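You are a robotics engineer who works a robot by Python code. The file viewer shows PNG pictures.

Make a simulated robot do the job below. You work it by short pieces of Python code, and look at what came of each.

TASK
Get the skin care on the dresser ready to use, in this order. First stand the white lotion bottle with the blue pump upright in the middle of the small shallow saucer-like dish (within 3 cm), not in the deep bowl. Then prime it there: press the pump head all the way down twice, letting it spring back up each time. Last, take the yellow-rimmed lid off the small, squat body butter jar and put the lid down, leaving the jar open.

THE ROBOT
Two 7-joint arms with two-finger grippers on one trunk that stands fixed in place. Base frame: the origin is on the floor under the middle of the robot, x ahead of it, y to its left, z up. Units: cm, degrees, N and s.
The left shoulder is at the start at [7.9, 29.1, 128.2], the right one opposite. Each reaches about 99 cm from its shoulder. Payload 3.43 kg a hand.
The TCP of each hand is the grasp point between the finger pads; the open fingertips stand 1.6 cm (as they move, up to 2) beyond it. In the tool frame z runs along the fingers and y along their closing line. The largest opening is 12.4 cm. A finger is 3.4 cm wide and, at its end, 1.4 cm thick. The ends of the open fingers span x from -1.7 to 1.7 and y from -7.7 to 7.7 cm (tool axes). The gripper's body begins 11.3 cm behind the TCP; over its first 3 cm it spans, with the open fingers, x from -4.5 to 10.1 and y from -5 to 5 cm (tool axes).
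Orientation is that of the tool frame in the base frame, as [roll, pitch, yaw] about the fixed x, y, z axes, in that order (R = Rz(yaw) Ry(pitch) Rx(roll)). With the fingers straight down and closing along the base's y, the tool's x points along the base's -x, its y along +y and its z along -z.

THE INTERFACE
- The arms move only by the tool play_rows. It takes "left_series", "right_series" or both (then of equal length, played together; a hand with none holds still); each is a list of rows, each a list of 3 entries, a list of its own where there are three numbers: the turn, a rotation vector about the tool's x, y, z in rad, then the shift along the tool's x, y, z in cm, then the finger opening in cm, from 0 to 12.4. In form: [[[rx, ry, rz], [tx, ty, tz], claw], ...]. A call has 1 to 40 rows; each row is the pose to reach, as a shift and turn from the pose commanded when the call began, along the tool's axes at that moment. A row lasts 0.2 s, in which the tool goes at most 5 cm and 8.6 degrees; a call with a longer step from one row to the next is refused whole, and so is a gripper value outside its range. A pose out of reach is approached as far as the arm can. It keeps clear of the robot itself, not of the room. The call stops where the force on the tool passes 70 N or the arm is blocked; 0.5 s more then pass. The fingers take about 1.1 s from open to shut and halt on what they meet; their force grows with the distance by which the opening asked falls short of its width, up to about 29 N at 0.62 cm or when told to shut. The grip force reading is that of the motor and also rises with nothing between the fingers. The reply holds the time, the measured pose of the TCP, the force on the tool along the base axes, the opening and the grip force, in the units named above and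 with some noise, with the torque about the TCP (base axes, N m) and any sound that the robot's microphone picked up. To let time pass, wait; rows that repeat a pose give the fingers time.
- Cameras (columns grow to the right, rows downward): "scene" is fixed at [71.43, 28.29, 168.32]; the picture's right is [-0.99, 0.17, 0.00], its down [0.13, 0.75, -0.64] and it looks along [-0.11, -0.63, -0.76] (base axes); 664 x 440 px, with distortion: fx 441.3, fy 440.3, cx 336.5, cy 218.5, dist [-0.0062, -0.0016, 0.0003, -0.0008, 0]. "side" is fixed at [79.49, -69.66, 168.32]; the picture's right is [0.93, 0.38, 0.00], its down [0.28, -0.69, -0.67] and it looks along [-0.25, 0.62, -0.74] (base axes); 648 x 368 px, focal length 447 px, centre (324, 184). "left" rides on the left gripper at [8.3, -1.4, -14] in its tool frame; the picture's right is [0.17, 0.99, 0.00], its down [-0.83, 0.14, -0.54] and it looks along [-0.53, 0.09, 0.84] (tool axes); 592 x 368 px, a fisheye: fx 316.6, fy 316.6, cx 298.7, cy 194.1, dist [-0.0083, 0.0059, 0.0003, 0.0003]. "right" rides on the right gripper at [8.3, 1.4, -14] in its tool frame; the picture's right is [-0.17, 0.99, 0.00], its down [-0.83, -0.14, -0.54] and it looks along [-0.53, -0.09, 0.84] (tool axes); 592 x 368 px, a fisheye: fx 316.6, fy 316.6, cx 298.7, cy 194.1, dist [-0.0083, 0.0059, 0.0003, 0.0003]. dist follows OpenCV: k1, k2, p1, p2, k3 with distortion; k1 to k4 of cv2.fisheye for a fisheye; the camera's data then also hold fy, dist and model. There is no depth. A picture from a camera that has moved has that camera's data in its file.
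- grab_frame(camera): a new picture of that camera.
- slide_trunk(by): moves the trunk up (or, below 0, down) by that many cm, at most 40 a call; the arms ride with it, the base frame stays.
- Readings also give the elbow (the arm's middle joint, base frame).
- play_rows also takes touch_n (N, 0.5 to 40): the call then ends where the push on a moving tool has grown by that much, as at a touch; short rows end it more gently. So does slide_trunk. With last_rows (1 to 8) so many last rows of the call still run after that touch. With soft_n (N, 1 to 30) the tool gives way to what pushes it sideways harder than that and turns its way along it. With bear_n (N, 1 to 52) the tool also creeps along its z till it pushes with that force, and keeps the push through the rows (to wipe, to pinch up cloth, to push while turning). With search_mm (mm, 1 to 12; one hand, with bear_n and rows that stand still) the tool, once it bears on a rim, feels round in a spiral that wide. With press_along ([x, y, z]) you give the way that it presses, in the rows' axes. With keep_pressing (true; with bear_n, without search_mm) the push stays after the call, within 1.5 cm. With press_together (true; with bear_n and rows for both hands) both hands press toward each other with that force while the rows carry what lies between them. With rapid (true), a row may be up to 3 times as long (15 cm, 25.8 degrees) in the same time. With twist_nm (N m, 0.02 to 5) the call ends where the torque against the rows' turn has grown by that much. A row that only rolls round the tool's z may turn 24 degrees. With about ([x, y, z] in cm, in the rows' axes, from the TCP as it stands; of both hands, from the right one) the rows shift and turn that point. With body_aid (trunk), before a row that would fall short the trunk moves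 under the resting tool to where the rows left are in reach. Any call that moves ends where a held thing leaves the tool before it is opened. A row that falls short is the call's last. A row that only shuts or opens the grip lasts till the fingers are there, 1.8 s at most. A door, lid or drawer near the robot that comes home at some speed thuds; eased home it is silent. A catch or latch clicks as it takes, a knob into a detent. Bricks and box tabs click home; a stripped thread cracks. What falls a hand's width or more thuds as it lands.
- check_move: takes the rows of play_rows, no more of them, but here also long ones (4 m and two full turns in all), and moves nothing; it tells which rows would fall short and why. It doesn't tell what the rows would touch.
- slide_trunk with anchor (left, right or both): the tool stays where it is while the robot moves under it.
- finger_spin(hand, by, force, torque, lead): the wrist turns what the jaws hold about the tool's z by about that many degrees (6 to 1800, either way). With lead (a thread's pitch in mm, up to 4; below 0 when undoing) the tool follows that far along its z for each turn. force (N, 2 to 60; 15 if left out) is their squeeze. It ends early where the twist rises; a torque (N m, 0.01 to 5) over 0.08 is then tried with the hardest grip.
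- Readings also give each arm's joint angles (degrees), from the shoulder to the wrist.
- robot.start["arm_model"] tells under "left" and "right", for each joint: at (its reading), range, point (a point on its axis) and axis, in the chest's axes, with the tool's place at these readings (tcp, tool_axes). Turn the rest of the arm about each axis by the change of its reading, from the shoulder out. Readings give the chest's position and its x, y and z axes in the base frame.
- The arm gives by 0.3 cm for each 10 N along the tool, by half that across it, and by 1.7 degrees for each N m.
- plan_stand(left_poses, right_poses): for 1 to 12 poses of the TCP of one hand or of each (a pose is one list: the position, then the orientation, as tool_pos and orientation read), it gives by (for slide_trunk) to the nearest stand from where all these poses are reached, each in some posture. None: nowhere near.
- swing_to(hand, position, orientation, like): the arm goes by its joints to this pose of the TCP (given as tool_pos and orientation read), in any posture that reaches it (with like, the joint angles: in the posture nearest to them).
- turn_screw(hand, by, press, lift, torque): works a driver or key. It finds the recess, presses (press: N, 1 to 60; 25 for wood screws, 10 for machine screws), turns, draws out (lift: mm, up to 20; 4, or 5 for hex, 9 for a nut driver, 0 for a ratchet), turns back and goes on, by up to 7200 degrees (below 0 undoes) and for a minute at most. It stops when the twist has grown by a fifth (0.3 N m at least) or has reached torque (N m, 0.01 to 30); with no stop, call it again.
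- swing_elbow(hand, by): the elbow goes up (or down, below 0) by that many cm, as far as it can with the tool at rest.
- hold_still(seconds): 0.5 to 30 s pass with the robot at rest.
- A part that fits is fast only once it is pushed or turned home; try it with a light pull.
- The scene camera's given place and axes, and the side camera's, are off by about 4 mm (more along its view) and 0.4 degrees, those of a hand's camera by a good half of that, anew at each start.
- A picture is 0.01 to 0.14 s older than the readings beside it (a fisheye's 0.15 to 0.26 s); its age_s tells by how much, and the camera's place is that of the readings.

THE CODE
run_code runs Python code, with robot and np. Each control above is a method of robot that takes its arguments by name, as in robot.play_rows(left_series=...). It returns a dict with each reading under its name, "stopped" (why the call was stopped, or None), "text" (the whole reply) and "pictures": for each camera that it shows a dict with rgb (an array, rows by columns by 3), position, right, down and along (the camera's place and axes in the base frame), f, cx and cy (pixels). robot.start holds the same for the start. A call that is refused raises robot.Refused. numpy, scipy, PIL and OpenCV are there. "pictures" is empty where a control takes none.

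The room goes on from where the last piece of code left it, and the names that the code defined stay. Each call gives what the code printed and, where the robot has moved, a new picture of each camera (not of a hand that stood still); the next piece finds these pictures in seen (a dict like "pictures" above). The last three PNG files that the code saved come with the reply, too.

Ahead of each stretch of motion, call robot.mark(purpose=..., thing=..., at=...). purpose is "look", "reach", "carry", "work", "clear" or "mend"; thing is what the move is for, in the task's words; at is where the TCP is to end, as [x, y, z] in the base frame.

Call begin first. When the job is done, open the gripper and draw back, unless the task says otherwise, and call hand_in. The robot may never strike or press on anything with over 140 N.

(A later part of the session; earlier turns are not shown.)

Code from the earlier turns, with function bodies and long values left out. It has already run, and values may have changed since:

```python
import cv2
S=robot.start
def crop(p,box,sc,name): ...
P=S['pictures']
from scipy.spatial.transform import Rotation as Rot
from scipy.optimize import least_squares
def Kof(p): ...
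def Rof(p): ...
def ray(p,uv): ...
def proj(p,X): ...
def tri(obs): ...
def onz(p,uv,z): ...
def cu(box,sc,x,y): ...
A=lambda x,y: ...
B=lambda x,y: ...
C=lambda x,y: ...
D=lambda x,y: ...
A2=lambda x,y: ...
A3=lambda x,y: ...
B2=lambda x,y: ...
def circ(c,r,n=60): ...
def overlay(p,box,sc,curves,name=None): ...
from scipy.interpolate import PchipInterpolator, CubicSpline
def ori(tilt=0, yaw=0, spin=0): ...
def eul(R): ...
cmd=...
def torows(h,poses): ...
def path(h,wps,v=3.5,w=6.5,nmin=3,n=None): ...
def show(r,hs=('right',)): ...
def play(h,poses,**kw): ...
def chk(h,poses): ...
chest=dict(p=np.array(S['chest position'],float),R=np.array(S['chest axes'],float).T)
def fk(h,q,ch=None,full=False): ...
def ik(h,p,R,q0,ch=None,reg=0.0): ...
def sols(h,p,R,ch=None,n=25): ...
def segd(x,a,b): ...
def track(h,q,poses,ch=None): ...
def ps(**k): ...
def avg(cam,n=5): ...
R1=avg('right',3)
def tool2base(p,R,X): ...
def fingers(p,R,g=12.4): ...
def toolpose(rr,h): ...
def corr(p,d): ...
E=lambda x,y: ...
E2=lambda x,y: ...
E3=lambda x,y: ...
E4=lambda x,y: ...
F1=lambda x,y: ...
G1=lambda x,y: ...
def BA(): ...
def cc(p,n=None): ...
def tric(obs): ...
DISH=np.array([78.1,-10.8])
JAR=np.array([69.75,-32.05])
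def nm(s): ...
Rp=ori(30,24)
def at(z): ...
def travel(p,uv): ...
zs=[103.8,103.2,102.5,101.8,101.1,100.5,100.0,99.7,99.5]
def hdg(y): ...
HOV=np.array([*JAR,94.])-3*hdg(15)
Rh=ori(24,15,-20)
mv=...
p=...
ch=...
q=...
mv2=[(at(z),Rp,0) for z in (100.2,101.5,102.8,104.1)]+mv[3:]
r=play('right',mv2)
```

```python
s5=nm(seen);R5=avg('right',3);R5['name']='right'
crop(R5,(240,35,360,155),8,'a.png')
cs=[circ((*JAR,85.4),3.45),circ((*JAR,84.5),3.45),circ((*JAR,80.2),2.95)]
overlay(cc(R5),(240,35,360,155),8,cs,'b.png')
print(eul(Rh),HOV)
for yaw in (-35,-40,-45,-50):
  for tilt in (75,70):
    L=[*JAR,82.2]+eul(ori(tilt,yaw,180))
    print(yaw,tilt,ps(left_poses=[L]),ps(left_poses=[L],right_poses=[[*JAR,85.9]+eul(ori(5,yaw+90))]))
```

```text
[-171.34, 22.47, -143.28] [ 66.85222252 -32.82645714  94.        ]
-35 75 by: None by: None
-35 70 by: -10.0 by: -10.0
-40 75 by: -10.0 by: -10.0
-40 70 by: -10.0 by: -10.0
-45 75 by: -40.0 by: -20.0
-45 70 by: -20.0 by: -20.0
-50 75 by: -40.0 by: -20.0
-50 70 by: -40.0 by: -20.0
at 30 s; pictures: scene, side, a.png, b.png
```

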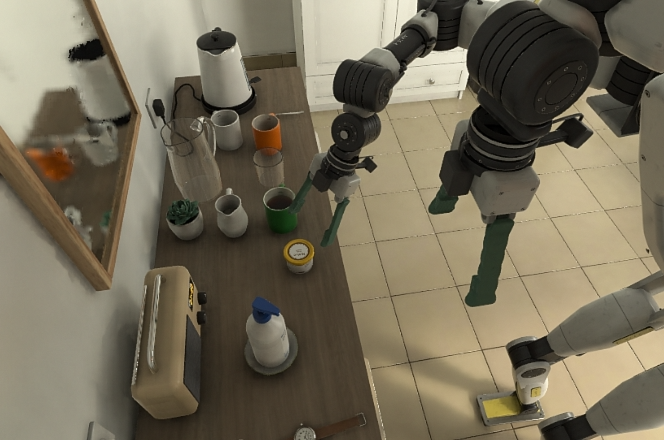

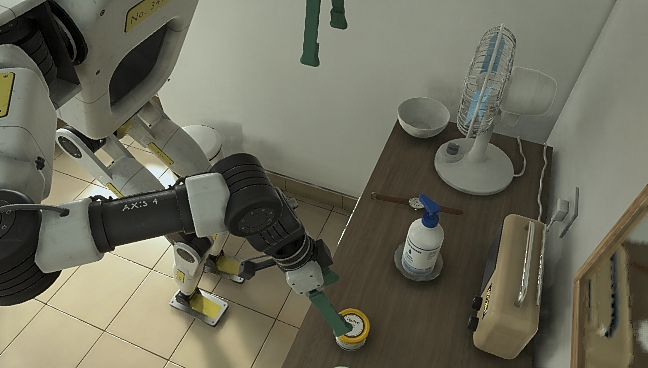

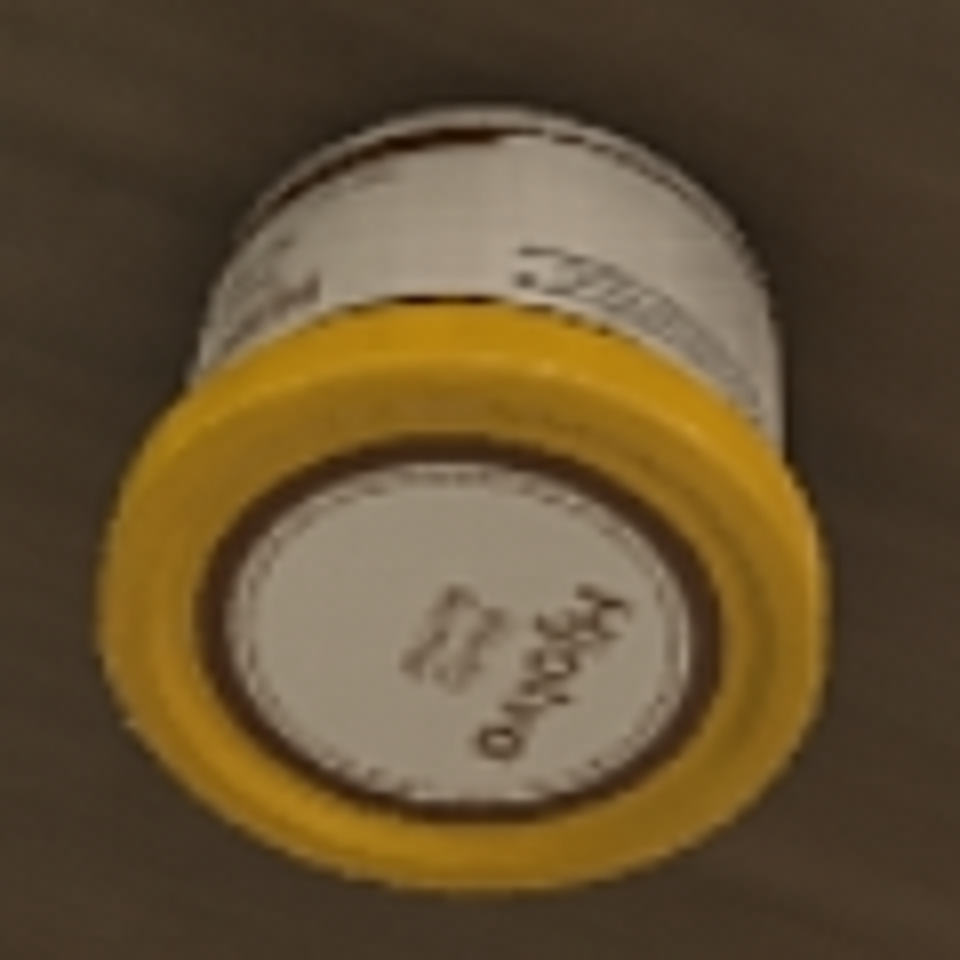

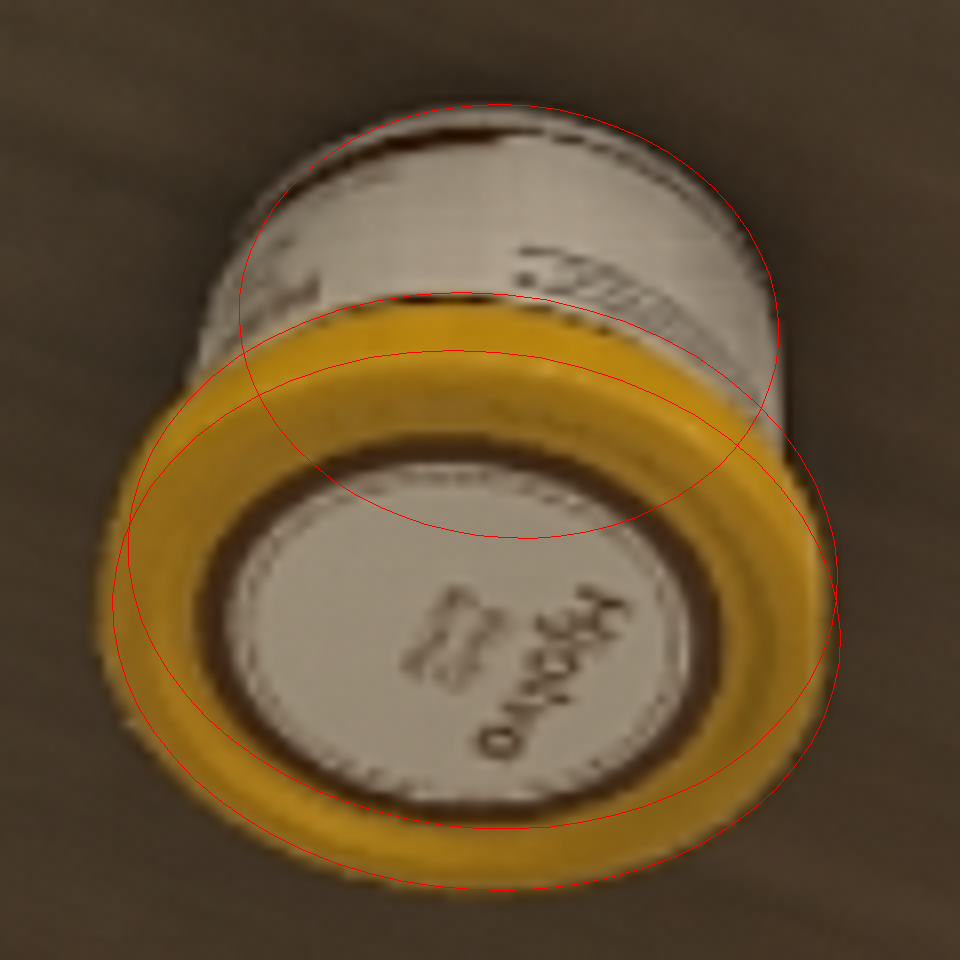

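```python
JAR=np.array([69.85,-32.15])
robot.mark(purpose='reach',thing='body butter jar, to hold it with the left hand',at=[*JAR.tolist(),82.3])
r=robot.slide_trunk(by=-20,anchor='right');print(r['text'])
def sync(r,hs=('left','right')):
    global chest
    for h in hs: cmd[h]=dict(p=toolpose(r,h)[0],R=toolpose(r,h)[1],g=cmd[h]['g'])
    chest=dict(p=np.array(r['chest position'],float),R=np.array(r['chest axes'],float).T)
sync(r)
```

```text
time: 34.0
left_tool_pos: [52.86, -0.3, 102.81]
left_orientation: [179.9, -3.7, 179.8]
left_contact_force: [-0.1, 0.7, -0.9]
left_torque: [0.01, 0.01, 0.01]
left_opening: 12.39
left_gripper_force: 0.1
left_joint angles: [169.8, -0.7, -101.9, 83.8, -83.5, 45.9, 172.3]
left_elbow: [40.87, 25.49, 133.71]
right_tool_pos: [66.42, -32.79, 94.18]
right_orientation: [-171.5, 22.7, -143.2]
right_contact_force: [0.9, -0.6, 0.6]
right_torque: [0.0, -0.01, -0.01]
right_opening: 9.43
right_gripper_force: 0.0
right_joint angles: [146.9, 51.4, -88.2, 107.1, -83.9, 0.0, 111.6]
right_elbow: [36.7, -57.07, 117.15]
trunk travel left (down, up): [-23.8, 35.3]
chest position: [10.12, -0.04, 110.04]
chest axes: [[0.7819, 0.0, -0.6234], [0.0, 1.0, 0.0], [0.6234, 0.0, 0.7819]]
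the left hand was carried 1.5 cm aside
at 34 s; pictures: scene, left, side
```

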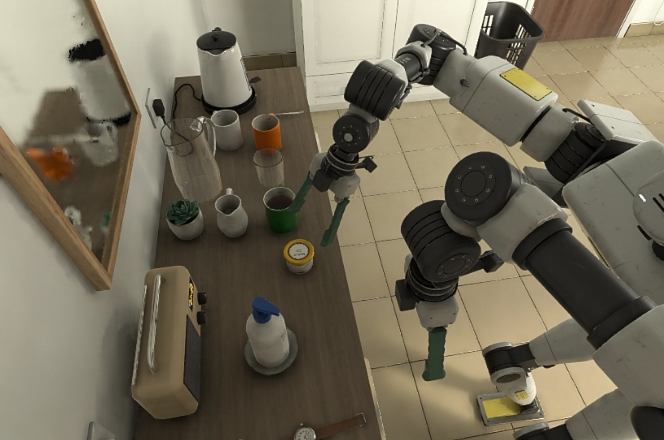

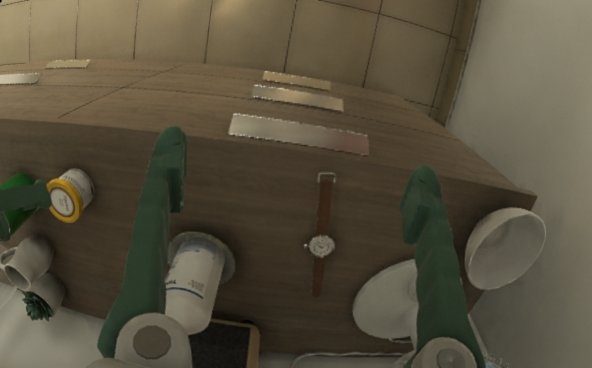

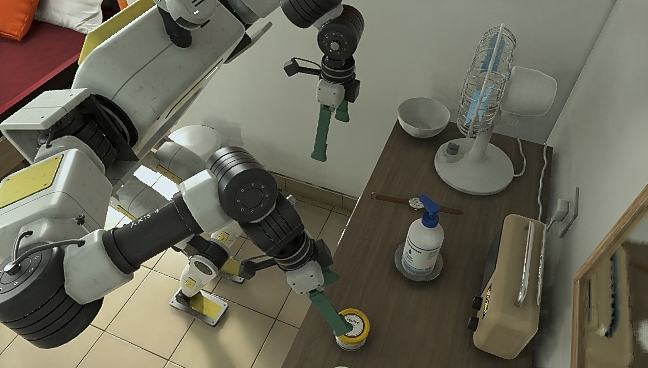

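```python
YL=-48;TL=74;hl=hdg(YL)
RL=ori(TL,YL,180)
LG=np.array([*JAR,82.35])-0.3*hl
LPRE=LG-7.5*hl+[0,0,3.2]
def ease(n,a=0.2):
    t=np.linspace(0,1,1001);vel=np.sin(np.clip(np.minimum(t,1-t)/a,0,1)*np.pi/2);u=np.cumsum(vel);u/=u[-1];return np.interp(np.arange(1,n+1)/n,t,u)
n=39;u=ease(n,0.12)
c=cmd['left']
fp=PchipInterpolator([0,.4,.75,1],[c['p'],[56.5,-8,96.5],[60.5,-18.5,90],LPRE])
ft=PchipInterpolator([0,.4,.75,1],[[-3.7,0,0.2],[32,-24,66],[61,-41,130],[TL,YL,180]])
lp=[(fp(x),ori(*ft(x)),12.4+(9.4-12.4)*x) for x in u]
RR=ori(6,YL+90)
RG=np.array([*JAR,86.0]);RPRE=RG+[0,0,3.6]
rp=path('right',[(RPRE,RR,9.4)],n=n)
def chk2(l,r_): print(robot.check_move(left_series=torows('left',l),right_series=torows('right',r_))['text'])
print(max(np.degrees((lp[i][1].inv()*lp[i+1][1]).magnitude()) for i in range(n-1)))
try: chk2(lp,rp)
except robot.Refused as e: print(e)
try: chk2(lp[2::3]+[(LG,RL,9.4),(LG,RL,6)],rp[2::3]+[(RG,RR,9.4),(RG,RR,7)])
except robot.Refused as e: print(e)
q=track('left',np.array(r['left_joint angles']),[(p[0].round(1),p[1]) for p in lp[2::4]]+[(LG,RL)])
q=track('right',np.array(r['right_joint angles']),[(RPRE,RR),(RG,RR)])
```

```text
6.763910911700739
left hand would fall short: row 30 (row 30: the arm would meet the robot's body; short by 0.8 cm and 278.0 degrees; another posture of the arm reaches the last pose; with body_aid the robot looks for a place from which the rows are in reach)
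left hand would fall short: row 10 (row 10: the arm would meet the robot's body; short by 3.0 cm and 318.0 degrees; another posture of the arm reaches the last pose; with body_aid the robot looks for a place from which the rows are in reach)
[ 53.2  -0.9 102.2] 0.0 [ 170.   -1. -101.   87.  -81.   42.  168.] [[41.0, 26.0, 134.0], [53.0, -1.0, 127.0]]
[ 54.1  -2.7 100.6] 0.0 [ 170.    0. -100.   95.  -75.   31.  153.] [[41.0, 26.0, 134.0], [50.0, -2.0, 125.0]]
[55.1 -4.9 98.8] 0.0 [ 170.   -0. -101.  102.  -69.   18.  137.] [[41.0, 26.0, 134.0], [47.0, -3.0, 122.0]]
[56.2 -7.4 96.9] 0.0 [ 170.   -1. -104.  108.  -62.    5.  119.] [[41.0, 25.0, 134.0], [45.0, -3.0, 118.0]]
[ 57.4 -10.3  95. ] 0.0 [ 169.   -3. -108.  112.  -55.  -10.   98.] [[42.0, 24.0, 133.0], [44.0, -3.0, 114.0]]
[ 58.6 -13.7  92.8] 0.0 [ 167.   -6. -114.  114.  -46.  -25.   74.] [[42.0, 22.0, 131.0], [43.0, -3.0, 109.0]]
[ 60.  -17.3  90.7] 0.0 [ 164.  -11. -123.  112.  -32.  -38.   47.] [[43.0, 19.0, 129.0], [44.0, -4.0, 104.0]]
[ 61.6 -20.8  88.7] 0.0 [ 164.  -18. -134.  107.  -14.  -45.   20.] [[42.0, 15.0, 128.0], [45.0, -5.0, 99.0]]
[ 63.5 -24.3  86.7] 0.0 [ 159.  -23. -141.   99.   -1.  -48.  -10.] [[43.0, 12.0, 124.0], [48.0, -7.0, 95.0]]
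[ 64.6 -26.4  85.5] 0.0 [ 153.  -23. -142.   93.    5.  -49.  -32.] [[44.0, 12.0, 121.0], [49.0, -9.0, 92.0]]
[ 69.64926082 -31.92705655  82.35      ] 0.0 [ 137.  -23. -137.   72.    4.  -38.  -45.] [[46.0, 12.0, 112.0], [54.0, -14.0, 89.0]]
[ 69.85 -32.15  89.6 ] 0.01 [ 150.   35. -106.   79.  -84.   18.   91.] [[43.0, -48.0, 120.0], [68.0, -34.0, 114.0]]
[ 69.85 -32.15  86.  ] 0.0 [ 147.   36. -107.   80.  -81.   16.   93.] [[43.0, -49.0, 118.0], [68.0, -34.0, 110.0]]
at 34 s; pictures: scene, side
```

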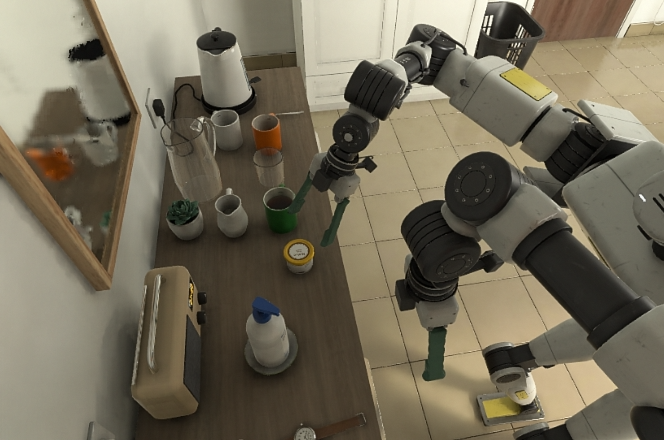

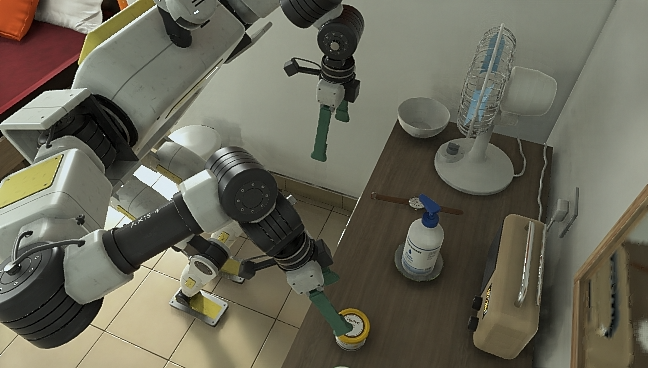

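```python
def torows(h,poses):
    c=cmd[h];out=[];prev=np.zeros(3)
    for p,R,g in poses:
        v=(c['R'].inv()*R).as_rotvec();a=np.linalg.norm(v)
        if a>1e-6:
            v2=v/a*(a-2*np.pi)
            if np.linalg.norm(v2-prev)<np.linalg.norm(v-prev): v=v2
        prev=v;out.append([v.tolist(),c['R'].inv().apply(np.array(p,float)-c['p']).tolist(),float(np.clip(g,0,12.4))])
    return out
rv=np.array([x[0] for x in torows('left',lp)]);print(np.degrees(np.linalg.norm(np.diff(rv,axis=0),axis=1)).max())
chk2(lp,rp)
chk2(lp[2::3]+[(LG,RL,9.4),(LG,RL,6),(LG,RL,6)],rp[2::3]+[(RG,RR,9.4),(RG,RR,7),(RG+[0,0,4],RR,7)])
```

```text
8.281767611891464
every row is in reach
every row is in reach
at 34 s; pictures: scene, side
```

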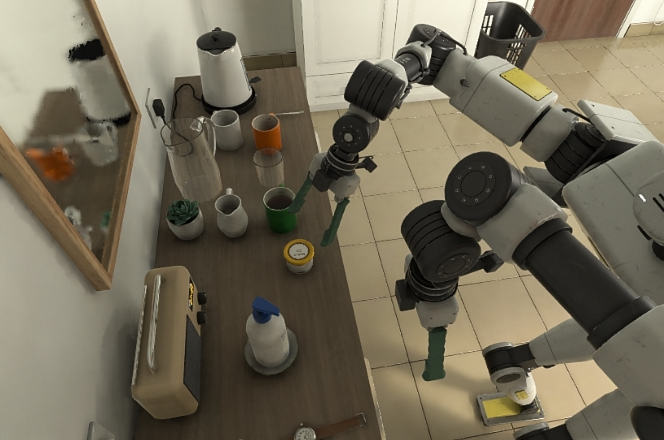

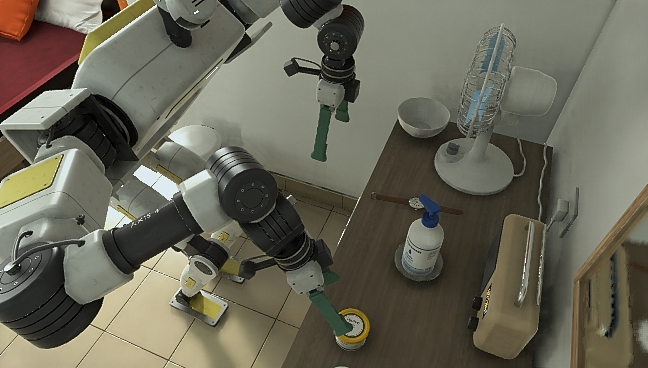

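```python
def keypts(p,R,g):
    k=[[sx*1.7,sy*(g/2+1.5),1.9] for sx in(-1,1) for sy in(-1,1)]+[[x,sy*5,z] for x in(-4.5,10.1) for sy in(-1,1) for z in(-11.3,-14.3)]
    return tool2base(p,R,k)
K=np.array([keypts(*x) for x in lp]);print('min z',K[:,:,2].min().round(1),'to bottle',np.linalg.norm(K[:,:,:2]-DISH,axis=2).min().round(1))
c=cmd['right'];rq=path('right',[(RPRE,RR,9.4)],n=14)
rp=[(c['p'],c['R'],9.4)]*21+rq+[rq[-1]]*4
def play2(l,r_,**kw):
    r=robot.play_rows(left_series=torows('left',l),right_series=torows('right',r_),**kw)
    for h,ps_ in(('left',l),('right',r_)):
        if r['stopped']: cmd[h]=dict(p=toolpose(r,h)[0],R=toolpose(r,h)[1],g=ps_[-1][2])
        else: cmd[h]=dict(p=np.array(ps_[-1][0],float),R=ps_[-1][1],g=ps_[-1][2])
    return r
if K[:,:,2].min()>82:
    robot.mark(purpose='reach',thing='body butter jar (left hand) and its yellow-rimmed lid (right hand)',at=LG.round(1).tolist())
    r=play2(lp,rp);print(r['text']);print(LPRE,eul(RL),RPRE,eul(RR))
```

```text
min z 83.1 to bottle 12.9
time: 43.3
left_tool_pos: [64.39, -26.32, 85.59]
left_orientation: [179.3, -74.1, -46.9]
left_contact_force: [1.0, -0.2, -0.2]
left_torque: [0.0, -0.03, 0.0]
left_opening: 9.62
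left_gripper_force: 0.0
left_joint angles: [127.7, -3.7, -114.7, 93.3, 3.3, -47.3, -75.4]
left_elbow: [49.91, 23.64, 106.96]
right_tool_pos: [69.86, -32.25, 89.39]
right_orientation: [-179.9, 5.9, -138.4]
right_contact_force: [0.0, 0.5, -0.2]
right_torque: [0.01, 0.0, -0.01]
right_opening: 9.43
right_gripper_force: 0.2
right_joint angles: [155.7, 33.4, -116.5, 80.5, -76.7, 23.4, 94.3]
right_elbow: [42.35, -47.98, 122.73]
left joints allow a turn about the tool's z of: [0.0, -180.0]
right joints allow a turn about the tool's z of: [80.0, -280.0]
trunk travel left (down, up): [-23.8, 35.3]
chest position: [10.14, -0.04, 110.01]
chest axes: [[0.7816, 0.0, -0.6238], [0.0, 1.0, -0.0001], [0.6238, 0.0, 0.7816]]
[ 64.63078127 -26.35347036  85.55      ] [-180.0, -74.0, -48.0] [ 69.85 -32.15  89.6 ] [-180.0, 6.0, -138.0]
at 43 s; pictures: scene, right, left, side
```

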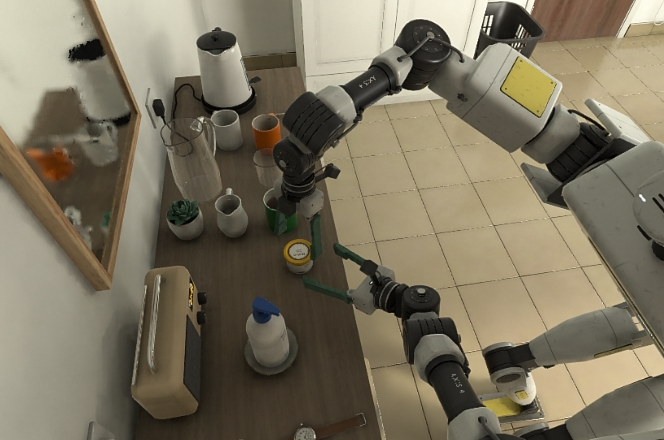

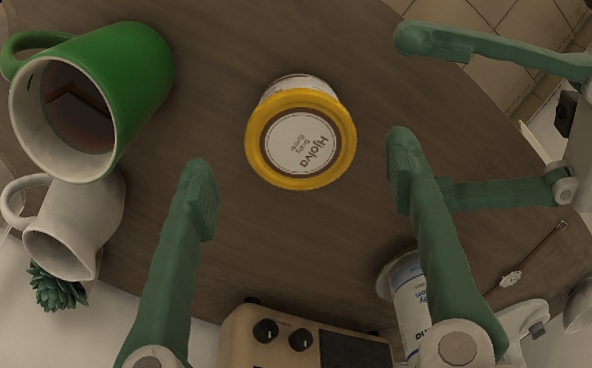

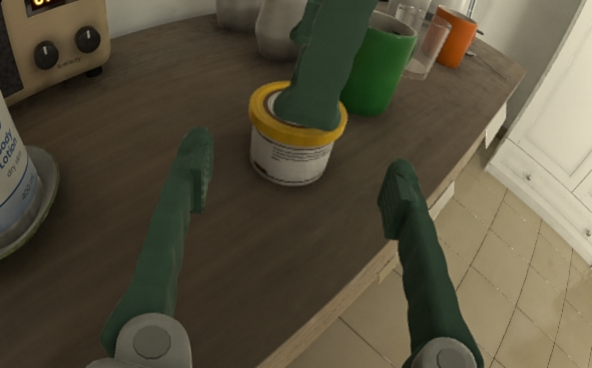

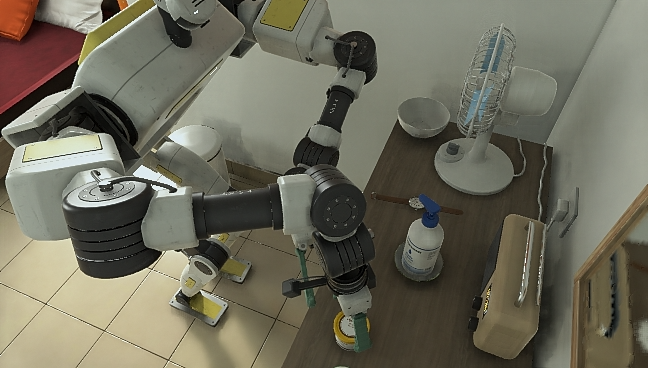

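```python
R6=avg('right',3);R6['name']='right';L6=avg('left',3);L6['name']='left';r6=r
cs=[circ((*JAR,85.45),3.48),circ((*JAR,84.6),3.48),circ((*JAR,80.2),2.95)]
overlay(cc(L6),(230,50,370,200),7,cs+fingers(*toolpose(r,'right'),g=9.43)[:-1],'a.png')
overlay(cc(R6),(230,60,370,200),7,cs,'b.png')
overlay(cc(R6),(380,0,592,230),4,fingers(*toolpose(r,'left'),g=9.62)[:-1],'c.png')
```

```text
at 43 s; pictures: a.png, b.png, c.png
```

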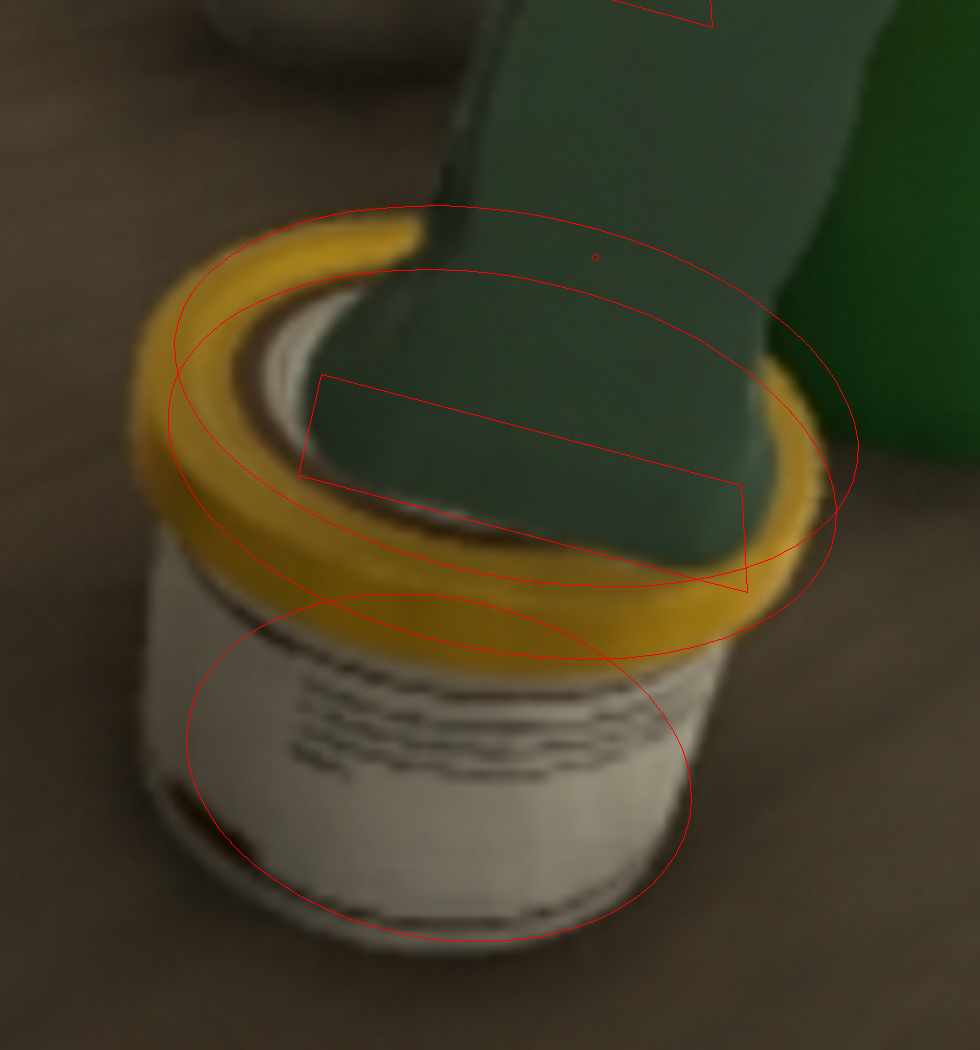

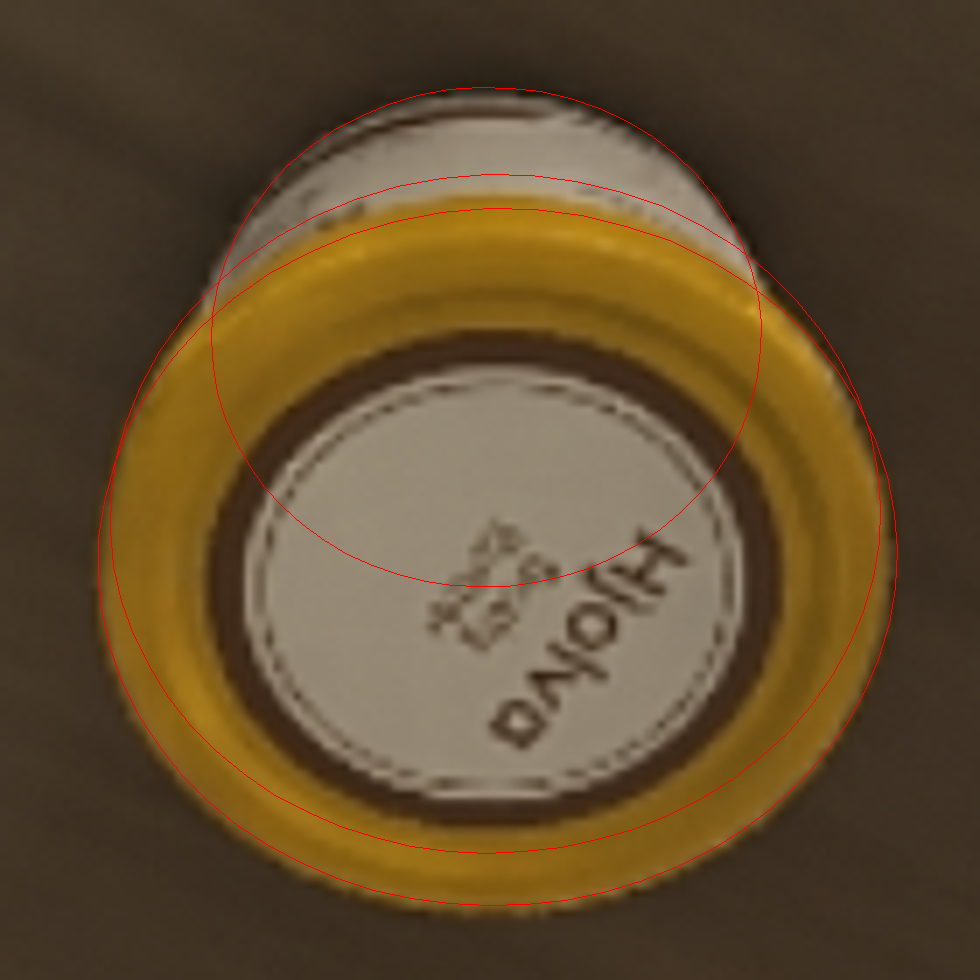

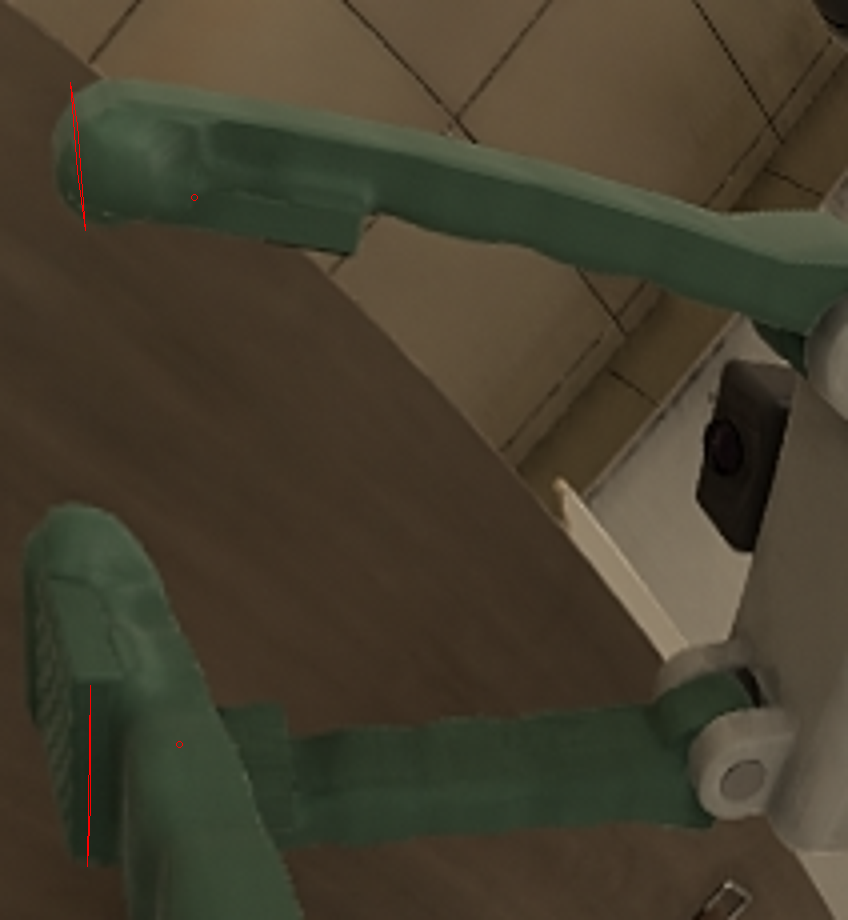

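```python
def yellow(p,box):
    im=cv2.resize(p['rgb'][box[1]:box[3],box[0]:box[2]].astype(np.float32),None,fx=4,fy=4,interpolation=cv2.INTER_CUBIC)
    y=im[...,0]-im[...,2];m=(y>0.5*(np.percentile(y,93)+np.median(y))).astype(np.uint8)
    m=cv2.morphologyEx(m,cv2.MORPH_OPEN,np.ones((3,3),np.uint8))
    c=max(cv2.findContours(m,cv2.RETR_EXTERNAL,cv2.CHAIN_APPROX_NONE)[0],key=cv2.contourArea)[:,0]
    c=c[::max(1,len(c)//40)];return (c+.5)/4-.5+np.array(box[:2])
views=[(R1,yellow(R1,(275,30,365,100))),(R5,yellow(R5,(240,60,360,155))),(R6,yellow(R6,(230,70,370,200)))]
Lpts=np.array([cu((230,50),7,*x) for x in [(400,215),(300,228),(200,275),(145,345),(130,420),(140,490),(185,555),(260,610),(400,662),(540,680),(660,668),(740,632),(800,560),(824,470),(805,400)]])
def sil(p,x,uv):
    h=cv2.convexHull(np.r_[proj(p,circ((x[0],x[1],x[2]-.1),x[3],120)),proj(p,circ((x[0],x[1],x[2]),x[3]-.1,120)),proj(p,circ((x[0],x[1],x[2]-x[4]),x[3],120))].astype(np.float32))
    return np.array([cv2.pointPolygonTest(h,(float(a),float(b)),True) for a,b in uv])
f=lambda x,V:np.concatenate([sil(cc(p),x,uv) for p,uv in V])
s=least_squares(f,[*JAR,85.45,3.48,.85],args=(views,),diff_step=1e-3,loss='soft_l1');print(s.x.round(2),s.fun.std().round(2))
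s2=least_squares(lambda x:f([*x,s.x[3],s.x[4]],[(L6,Lpts)]),s.x[:3],diff_step=1e-3);print('left only',s2.x.round(2),s2.fun.std().round(2))
s3=least_squares(lambda x:f([*x,s.x[3],s.x[4]],views[2:]),s.x[:3],diff_step=1e-3);print('R6 only',s3.x.round(2),s3.fun.std().round(2))
TLp=toolpose(r6,'left')
overlay(cc(L6),(160,110,450,260),4,fingers(*TLp,g=9.62)[:-1],'a.png')
overlay(cc(R6),(160,110,450,260),4,fingers(*toolpose(r6,'right'),g=9.43)[:-1],'b.png')
print(L6['position'],tool2base(*TLp,[8.3,-1.4,-14]),L6['along'],TLp[1].apply([-.5325,.0901,.8416]))
```

```text
[ 70.11 -32.01  85.14   3.51   0.87] 0.67
left only [ 69.96 -31.78  85.34] 0.39
R6 only [ 70.12 -32.02  85.17] 0.21
[ 58.11 -17.1   97.29] [ 57.9027758  -17.08847354  97.40290995] [ 0.3799 -0.5529 -0.7416] [ 0.37930986 -0.55224255 -0.74237256]
at 43 s; pictures: a.png, b.png
```

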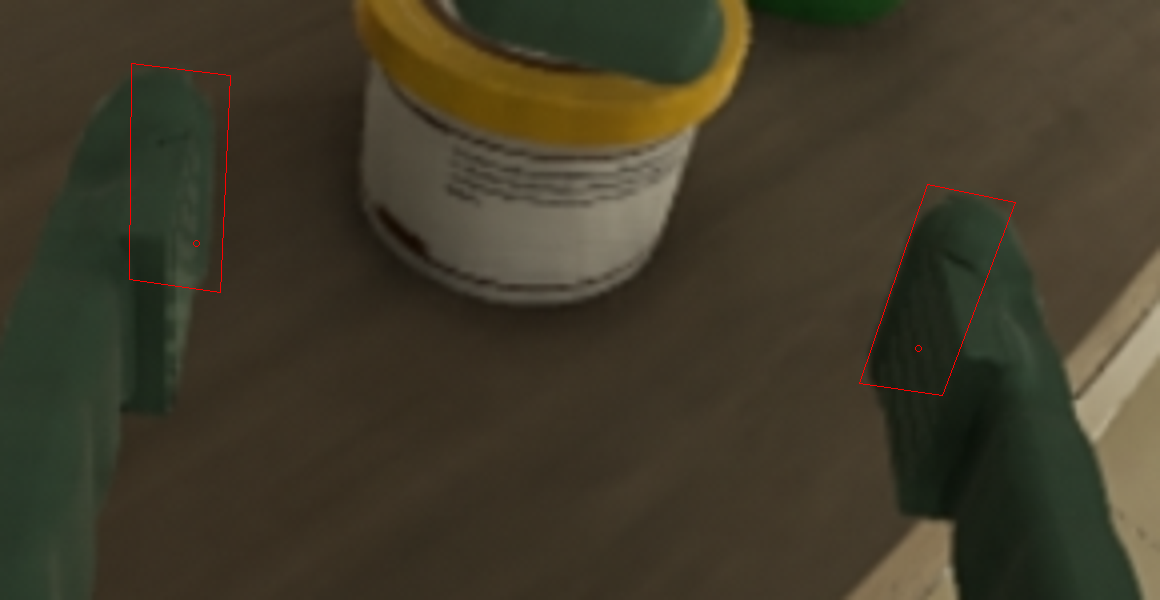

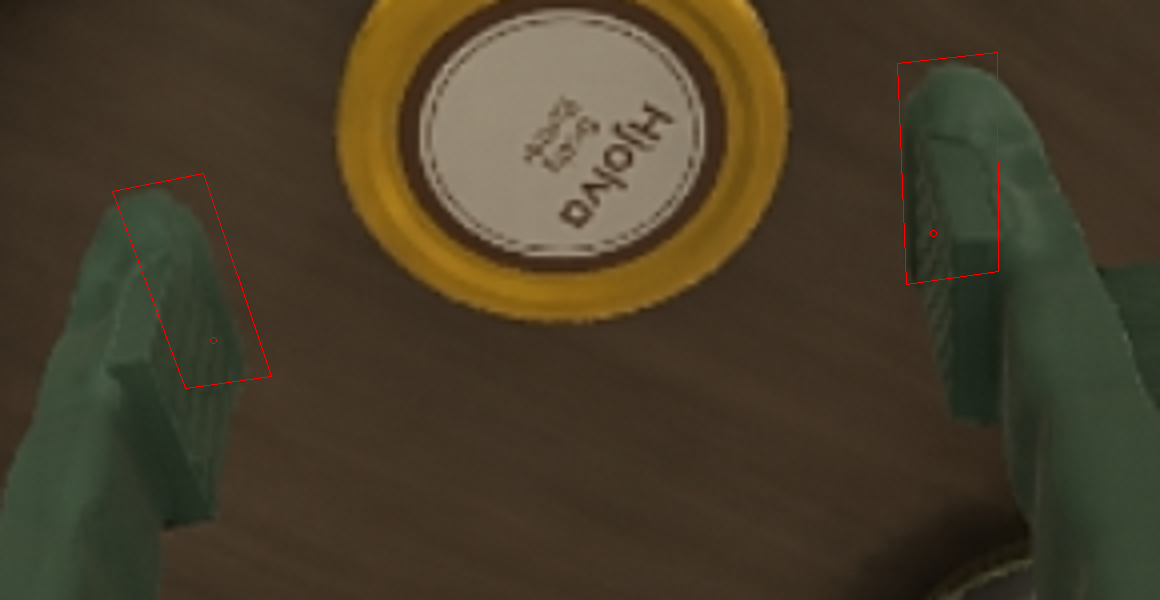

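```python
def tcp_from_cam(p,h):
    p0_,R0_=toolpose(S,h);M=Rof(P[h]).T
    Rt=Rot.from_matrix(Rof(p).T@M.T@R0_.as_matrix());off=R0_.inv().apply(P[h]['position']-p0_)
    return p['position']-Rt.apply(off),Rt
for h,p in(('left',L6),('right',R6)):
    a,b=tcp_from_cam(p,h);print(h,a.round(2),eul(b),cmd[h]['p'].round(2))
cmd['right']['p']=0.5*(tcp_from_cam(R6,'right')[0]+toolpose(r6,'right')[0])
JAR=np.array([70.02,-31.95])
LG=np.array([*JAR,82.58])-0.2*hl;RG=np.array([*JAR,85.75])
la=path('left',[(LG-4*hl+[0,0,0.9],RL,9.4),(LG,RL,8.8)],n=9)
ra=path('right',[(RG,RR,8.8)],n=9)
robot.mark(purpose='reach',thing='body butter jar (left hand) and its yellow-rimmed lid (right hand)',at=LG.round(1).tolist())
r=play2(la,ra,touch_n=6);show(r,('left','right'));print(LG,RG)
```

```text
left [ 64.44 -26.28  85.65] [179.53, -74.16, -47.17] [ 64.63 -26.35  85.55]
right [ 69.83 -32.32  89.51] [179.97, 6.05, -138.45] [ 69.85 -32.15  89.6 ]
t 47.9 stopped None
left [69.87, -31.94, 82.5] [179.2, -73.9, -47.1] F [0.4, 0.2, -0.2] T [-0.04, 0.01, 0.0] open 8.67 gf 0.0 q [109.7, -9.3, -97.9, 71.4, 2.0, -35.0, -98.5]
right [70.08, -31.97, 85.77] [179.7, 5.6, -138.5] F [-0.1, -0.3, -0.4] T [-0.01, -0.02, 0.02] open 8.81 gf 0.1 q [151.9, 33.3, -116.6, 80.6, -74.1, 21.1, 95.3]
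[ 69.88617388 -31.80137103  82.58      ] [ 70.02 -31.95  85.75]
at 48 s; pictures: scene, right, left, side
```

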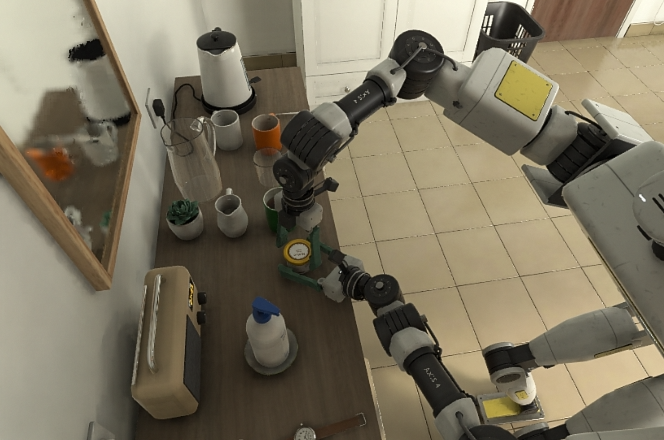

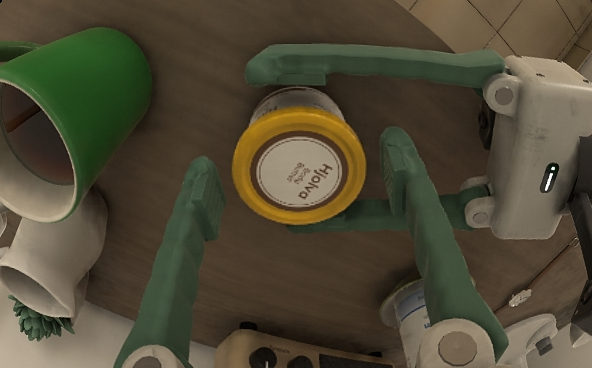

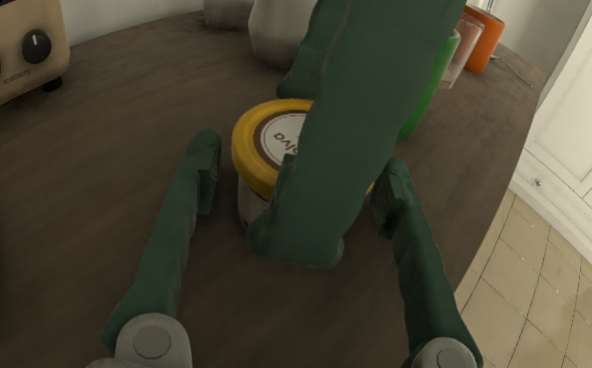

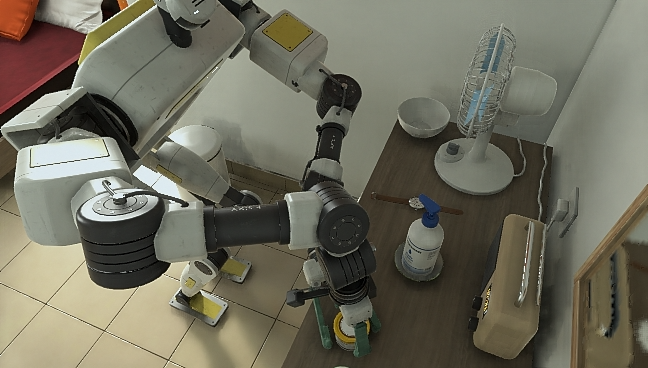

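```python
r=play2([(LG,RL,5.0)],[(RG,RR,6.0)]);show(r,('left','right'))
```

```text
t 48.9 stopped None
left [69.92, -31.9, 82.56] [179.2, -73.9, -47.1] F [0.3, 0.7, -0.6] T [0.05, 0.01, 0.01] open 5.96 gf 25.3 q [109.7, -9.2, -97.9, 71.5, 2.0, -35.0, -98.5]
right [70.08, -31.98, 85.77] [179.7, 5.5, -138.4] F [0.8, -0.8, 0.3] T [-0.01, -0.04, 0.01] open 7.17 gf 29.3 q [151.9, 33.3, -116.6, 80.7, -74.1, 21.1, 95.2]
at 49 s; pictures: scene, right, left, side
```

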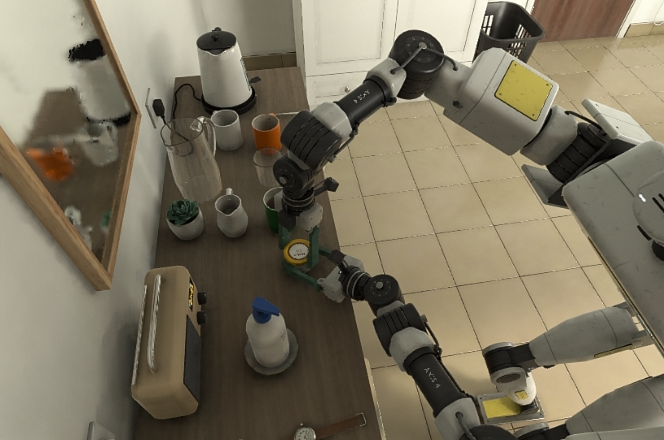

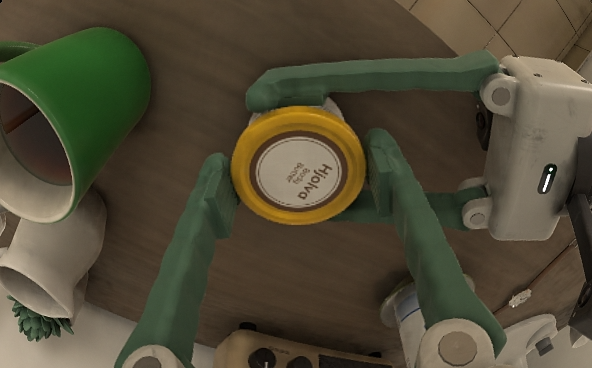

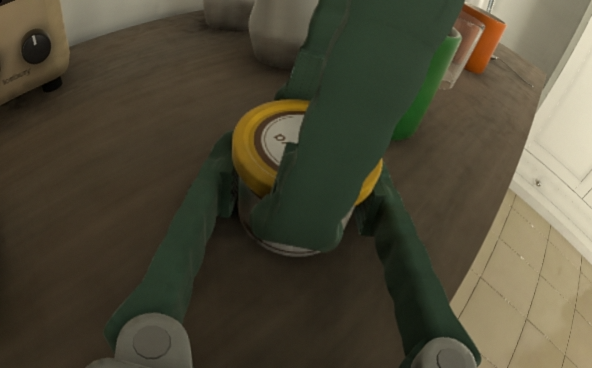

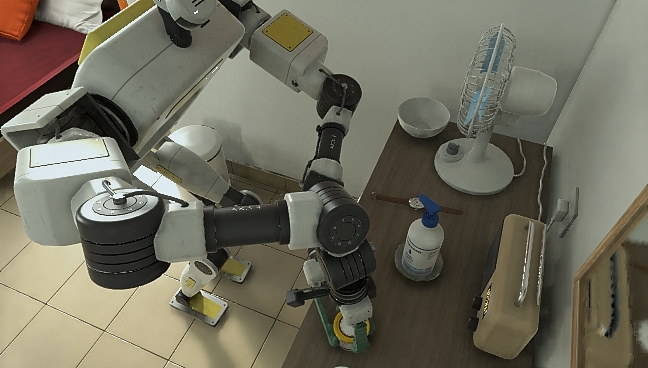

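```python
robot.mark(purpose='work',thing='pull the yellow-rimmed lid off the body butter jar',at=(RG+[0,0,3.2]).round(1).tolist())
r=play('right',[(RG+[0,0,d],RR,6.0) for d in (.2,.5,.8,1.1,1.45,1.8,2.2,2.6,3.0,3.2)],touch_n=30);show(r,('left','right'));print(r['text'][-400:])
```

```text
t 51.3 stopped None
left [69.89, -31.92, 82.56] [179.2, -73.9, -47.1] F [0.1, 0.3, 0.1] T [0.02, -0.01, -0.01] open 5.96 gf 25.1 q [109.7, -9.2, -97.9, 71.5, 2.0, -35.1, -98.5]
right [70.15, -31.87, 88.86] [179.6, 5.8, -138.5] F [-0.3, -0.5, 0.0] T [0.01, 0.0, 0.04] open 7.17 gf 28.6 q [154.5, 32.8, -115.7, 79.4, -77.1, 23.2, 94.0]
0.01, 0.0, 0.04]
right_opening: 7.17
right_gripper_force: 28.6
right_joint angles: [154.5, 32.8, -115.7, 79.4, -77.1, 23.2, 94.0]
right_elbow: [42.71, -47.47, 122.2]
right joints allow a turn about the tool's z of: [80.0, -280.0]
trunk travel left (down, up): [-23.8, 35.3]
chest position: [10.14, -0.04, 110.02]
chest axes: [[0.7817, 0.0, -0.6237], [0.0, 1.0, 0.0], [0.6237, 0.0, 0.7817]]
heard: pop
at 51 s; pictures: scene, right, side
```

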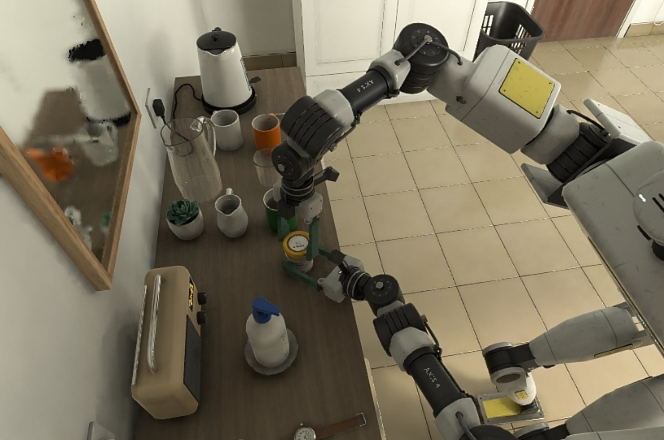

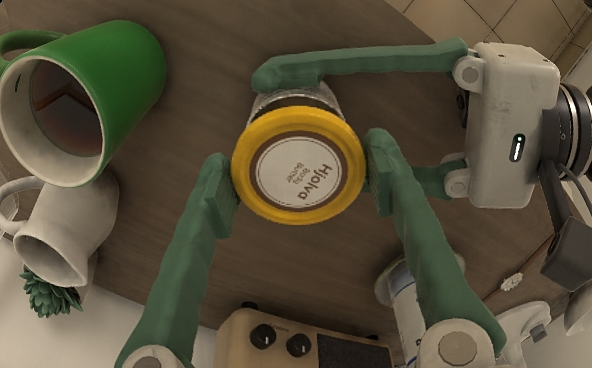

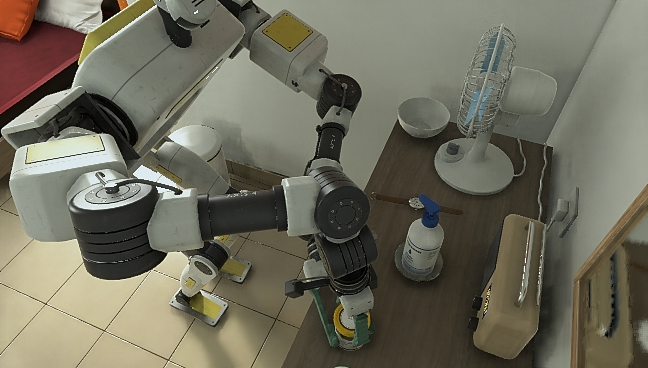

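```python
p=robot.grab_frame(camera='left')['pictures']['left'];crop(p,(180,20,440,280),3,'a.png')
LB=LG-17*hl+[0,0,8]
for tgt in ([79,-30.5],[77.8,-27.5],[68.5,-22.5]):
    LD=np.array([*tgt,81.9])
    chk2([(LG-5*hl+[0,0,1.3],RL,8.6),(LB,RL,8.6),(LB,RL,8.6),(LB,RL,8.6),(LB,RL,8.6)],[(np.r_[(LD[:2]+JAR)/2,89],RR,6),(LD+[0,0,5],RR,6),(LD,RR,6),(LD+[0,0,4],RR,6),(np.array([66,-35,98.]),ori(24,15,-20),9)])
    track('right',np.array(r['right_joint angles']),[(LD+[0,0,5],RR),(LD,RR)])
```

```text
every row is in reach
[ 79.  -30.5  86.9] 0.01 [ 148.   16. -125.   48.  -74.   35.   80.] [[48.0, -37.0, 120.0], [77.0, -32.0, 111.0]]
[ 79.  -30.5  81.9] 0.0 [ 144.   18. -124.   50.  -70.   31.   83.] [[48.0, -38.0, 117.0], [77.0, -32.0, 106.0]]
every row is in reach
[ 77.8 -27.5  86.9] 0.01 [ 149.   17. -121.   54.  -74.   31.   86.] [[48.0, -38.0, 120.0], [76.0, -29.0, 111.0]]
[ 77.8 -27.5  81.9] 0.0 [ 144.   18. -121.   56.  -70.   27.   88.] [[48.0, -38.0, 117.0], [76.0, -29.0, 106.0]]
every row is in reach
[ 68.5 -22.5  86.9] 0.0 [ 151.   27. -111.   86.  -75.   19.  107.] [[45.0, -44.0, 122.0], [67.0, -24.0, 111.0]]
[ 68.5 -22.5  81.9] 0.0 [ 147.   27. -112.   86.  -71.   15.  108.] [[46.0, -44.0, 119.0], [67.0, -24.0, 106.0]]
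at 51 s; pictures: scene, side, a.png
```

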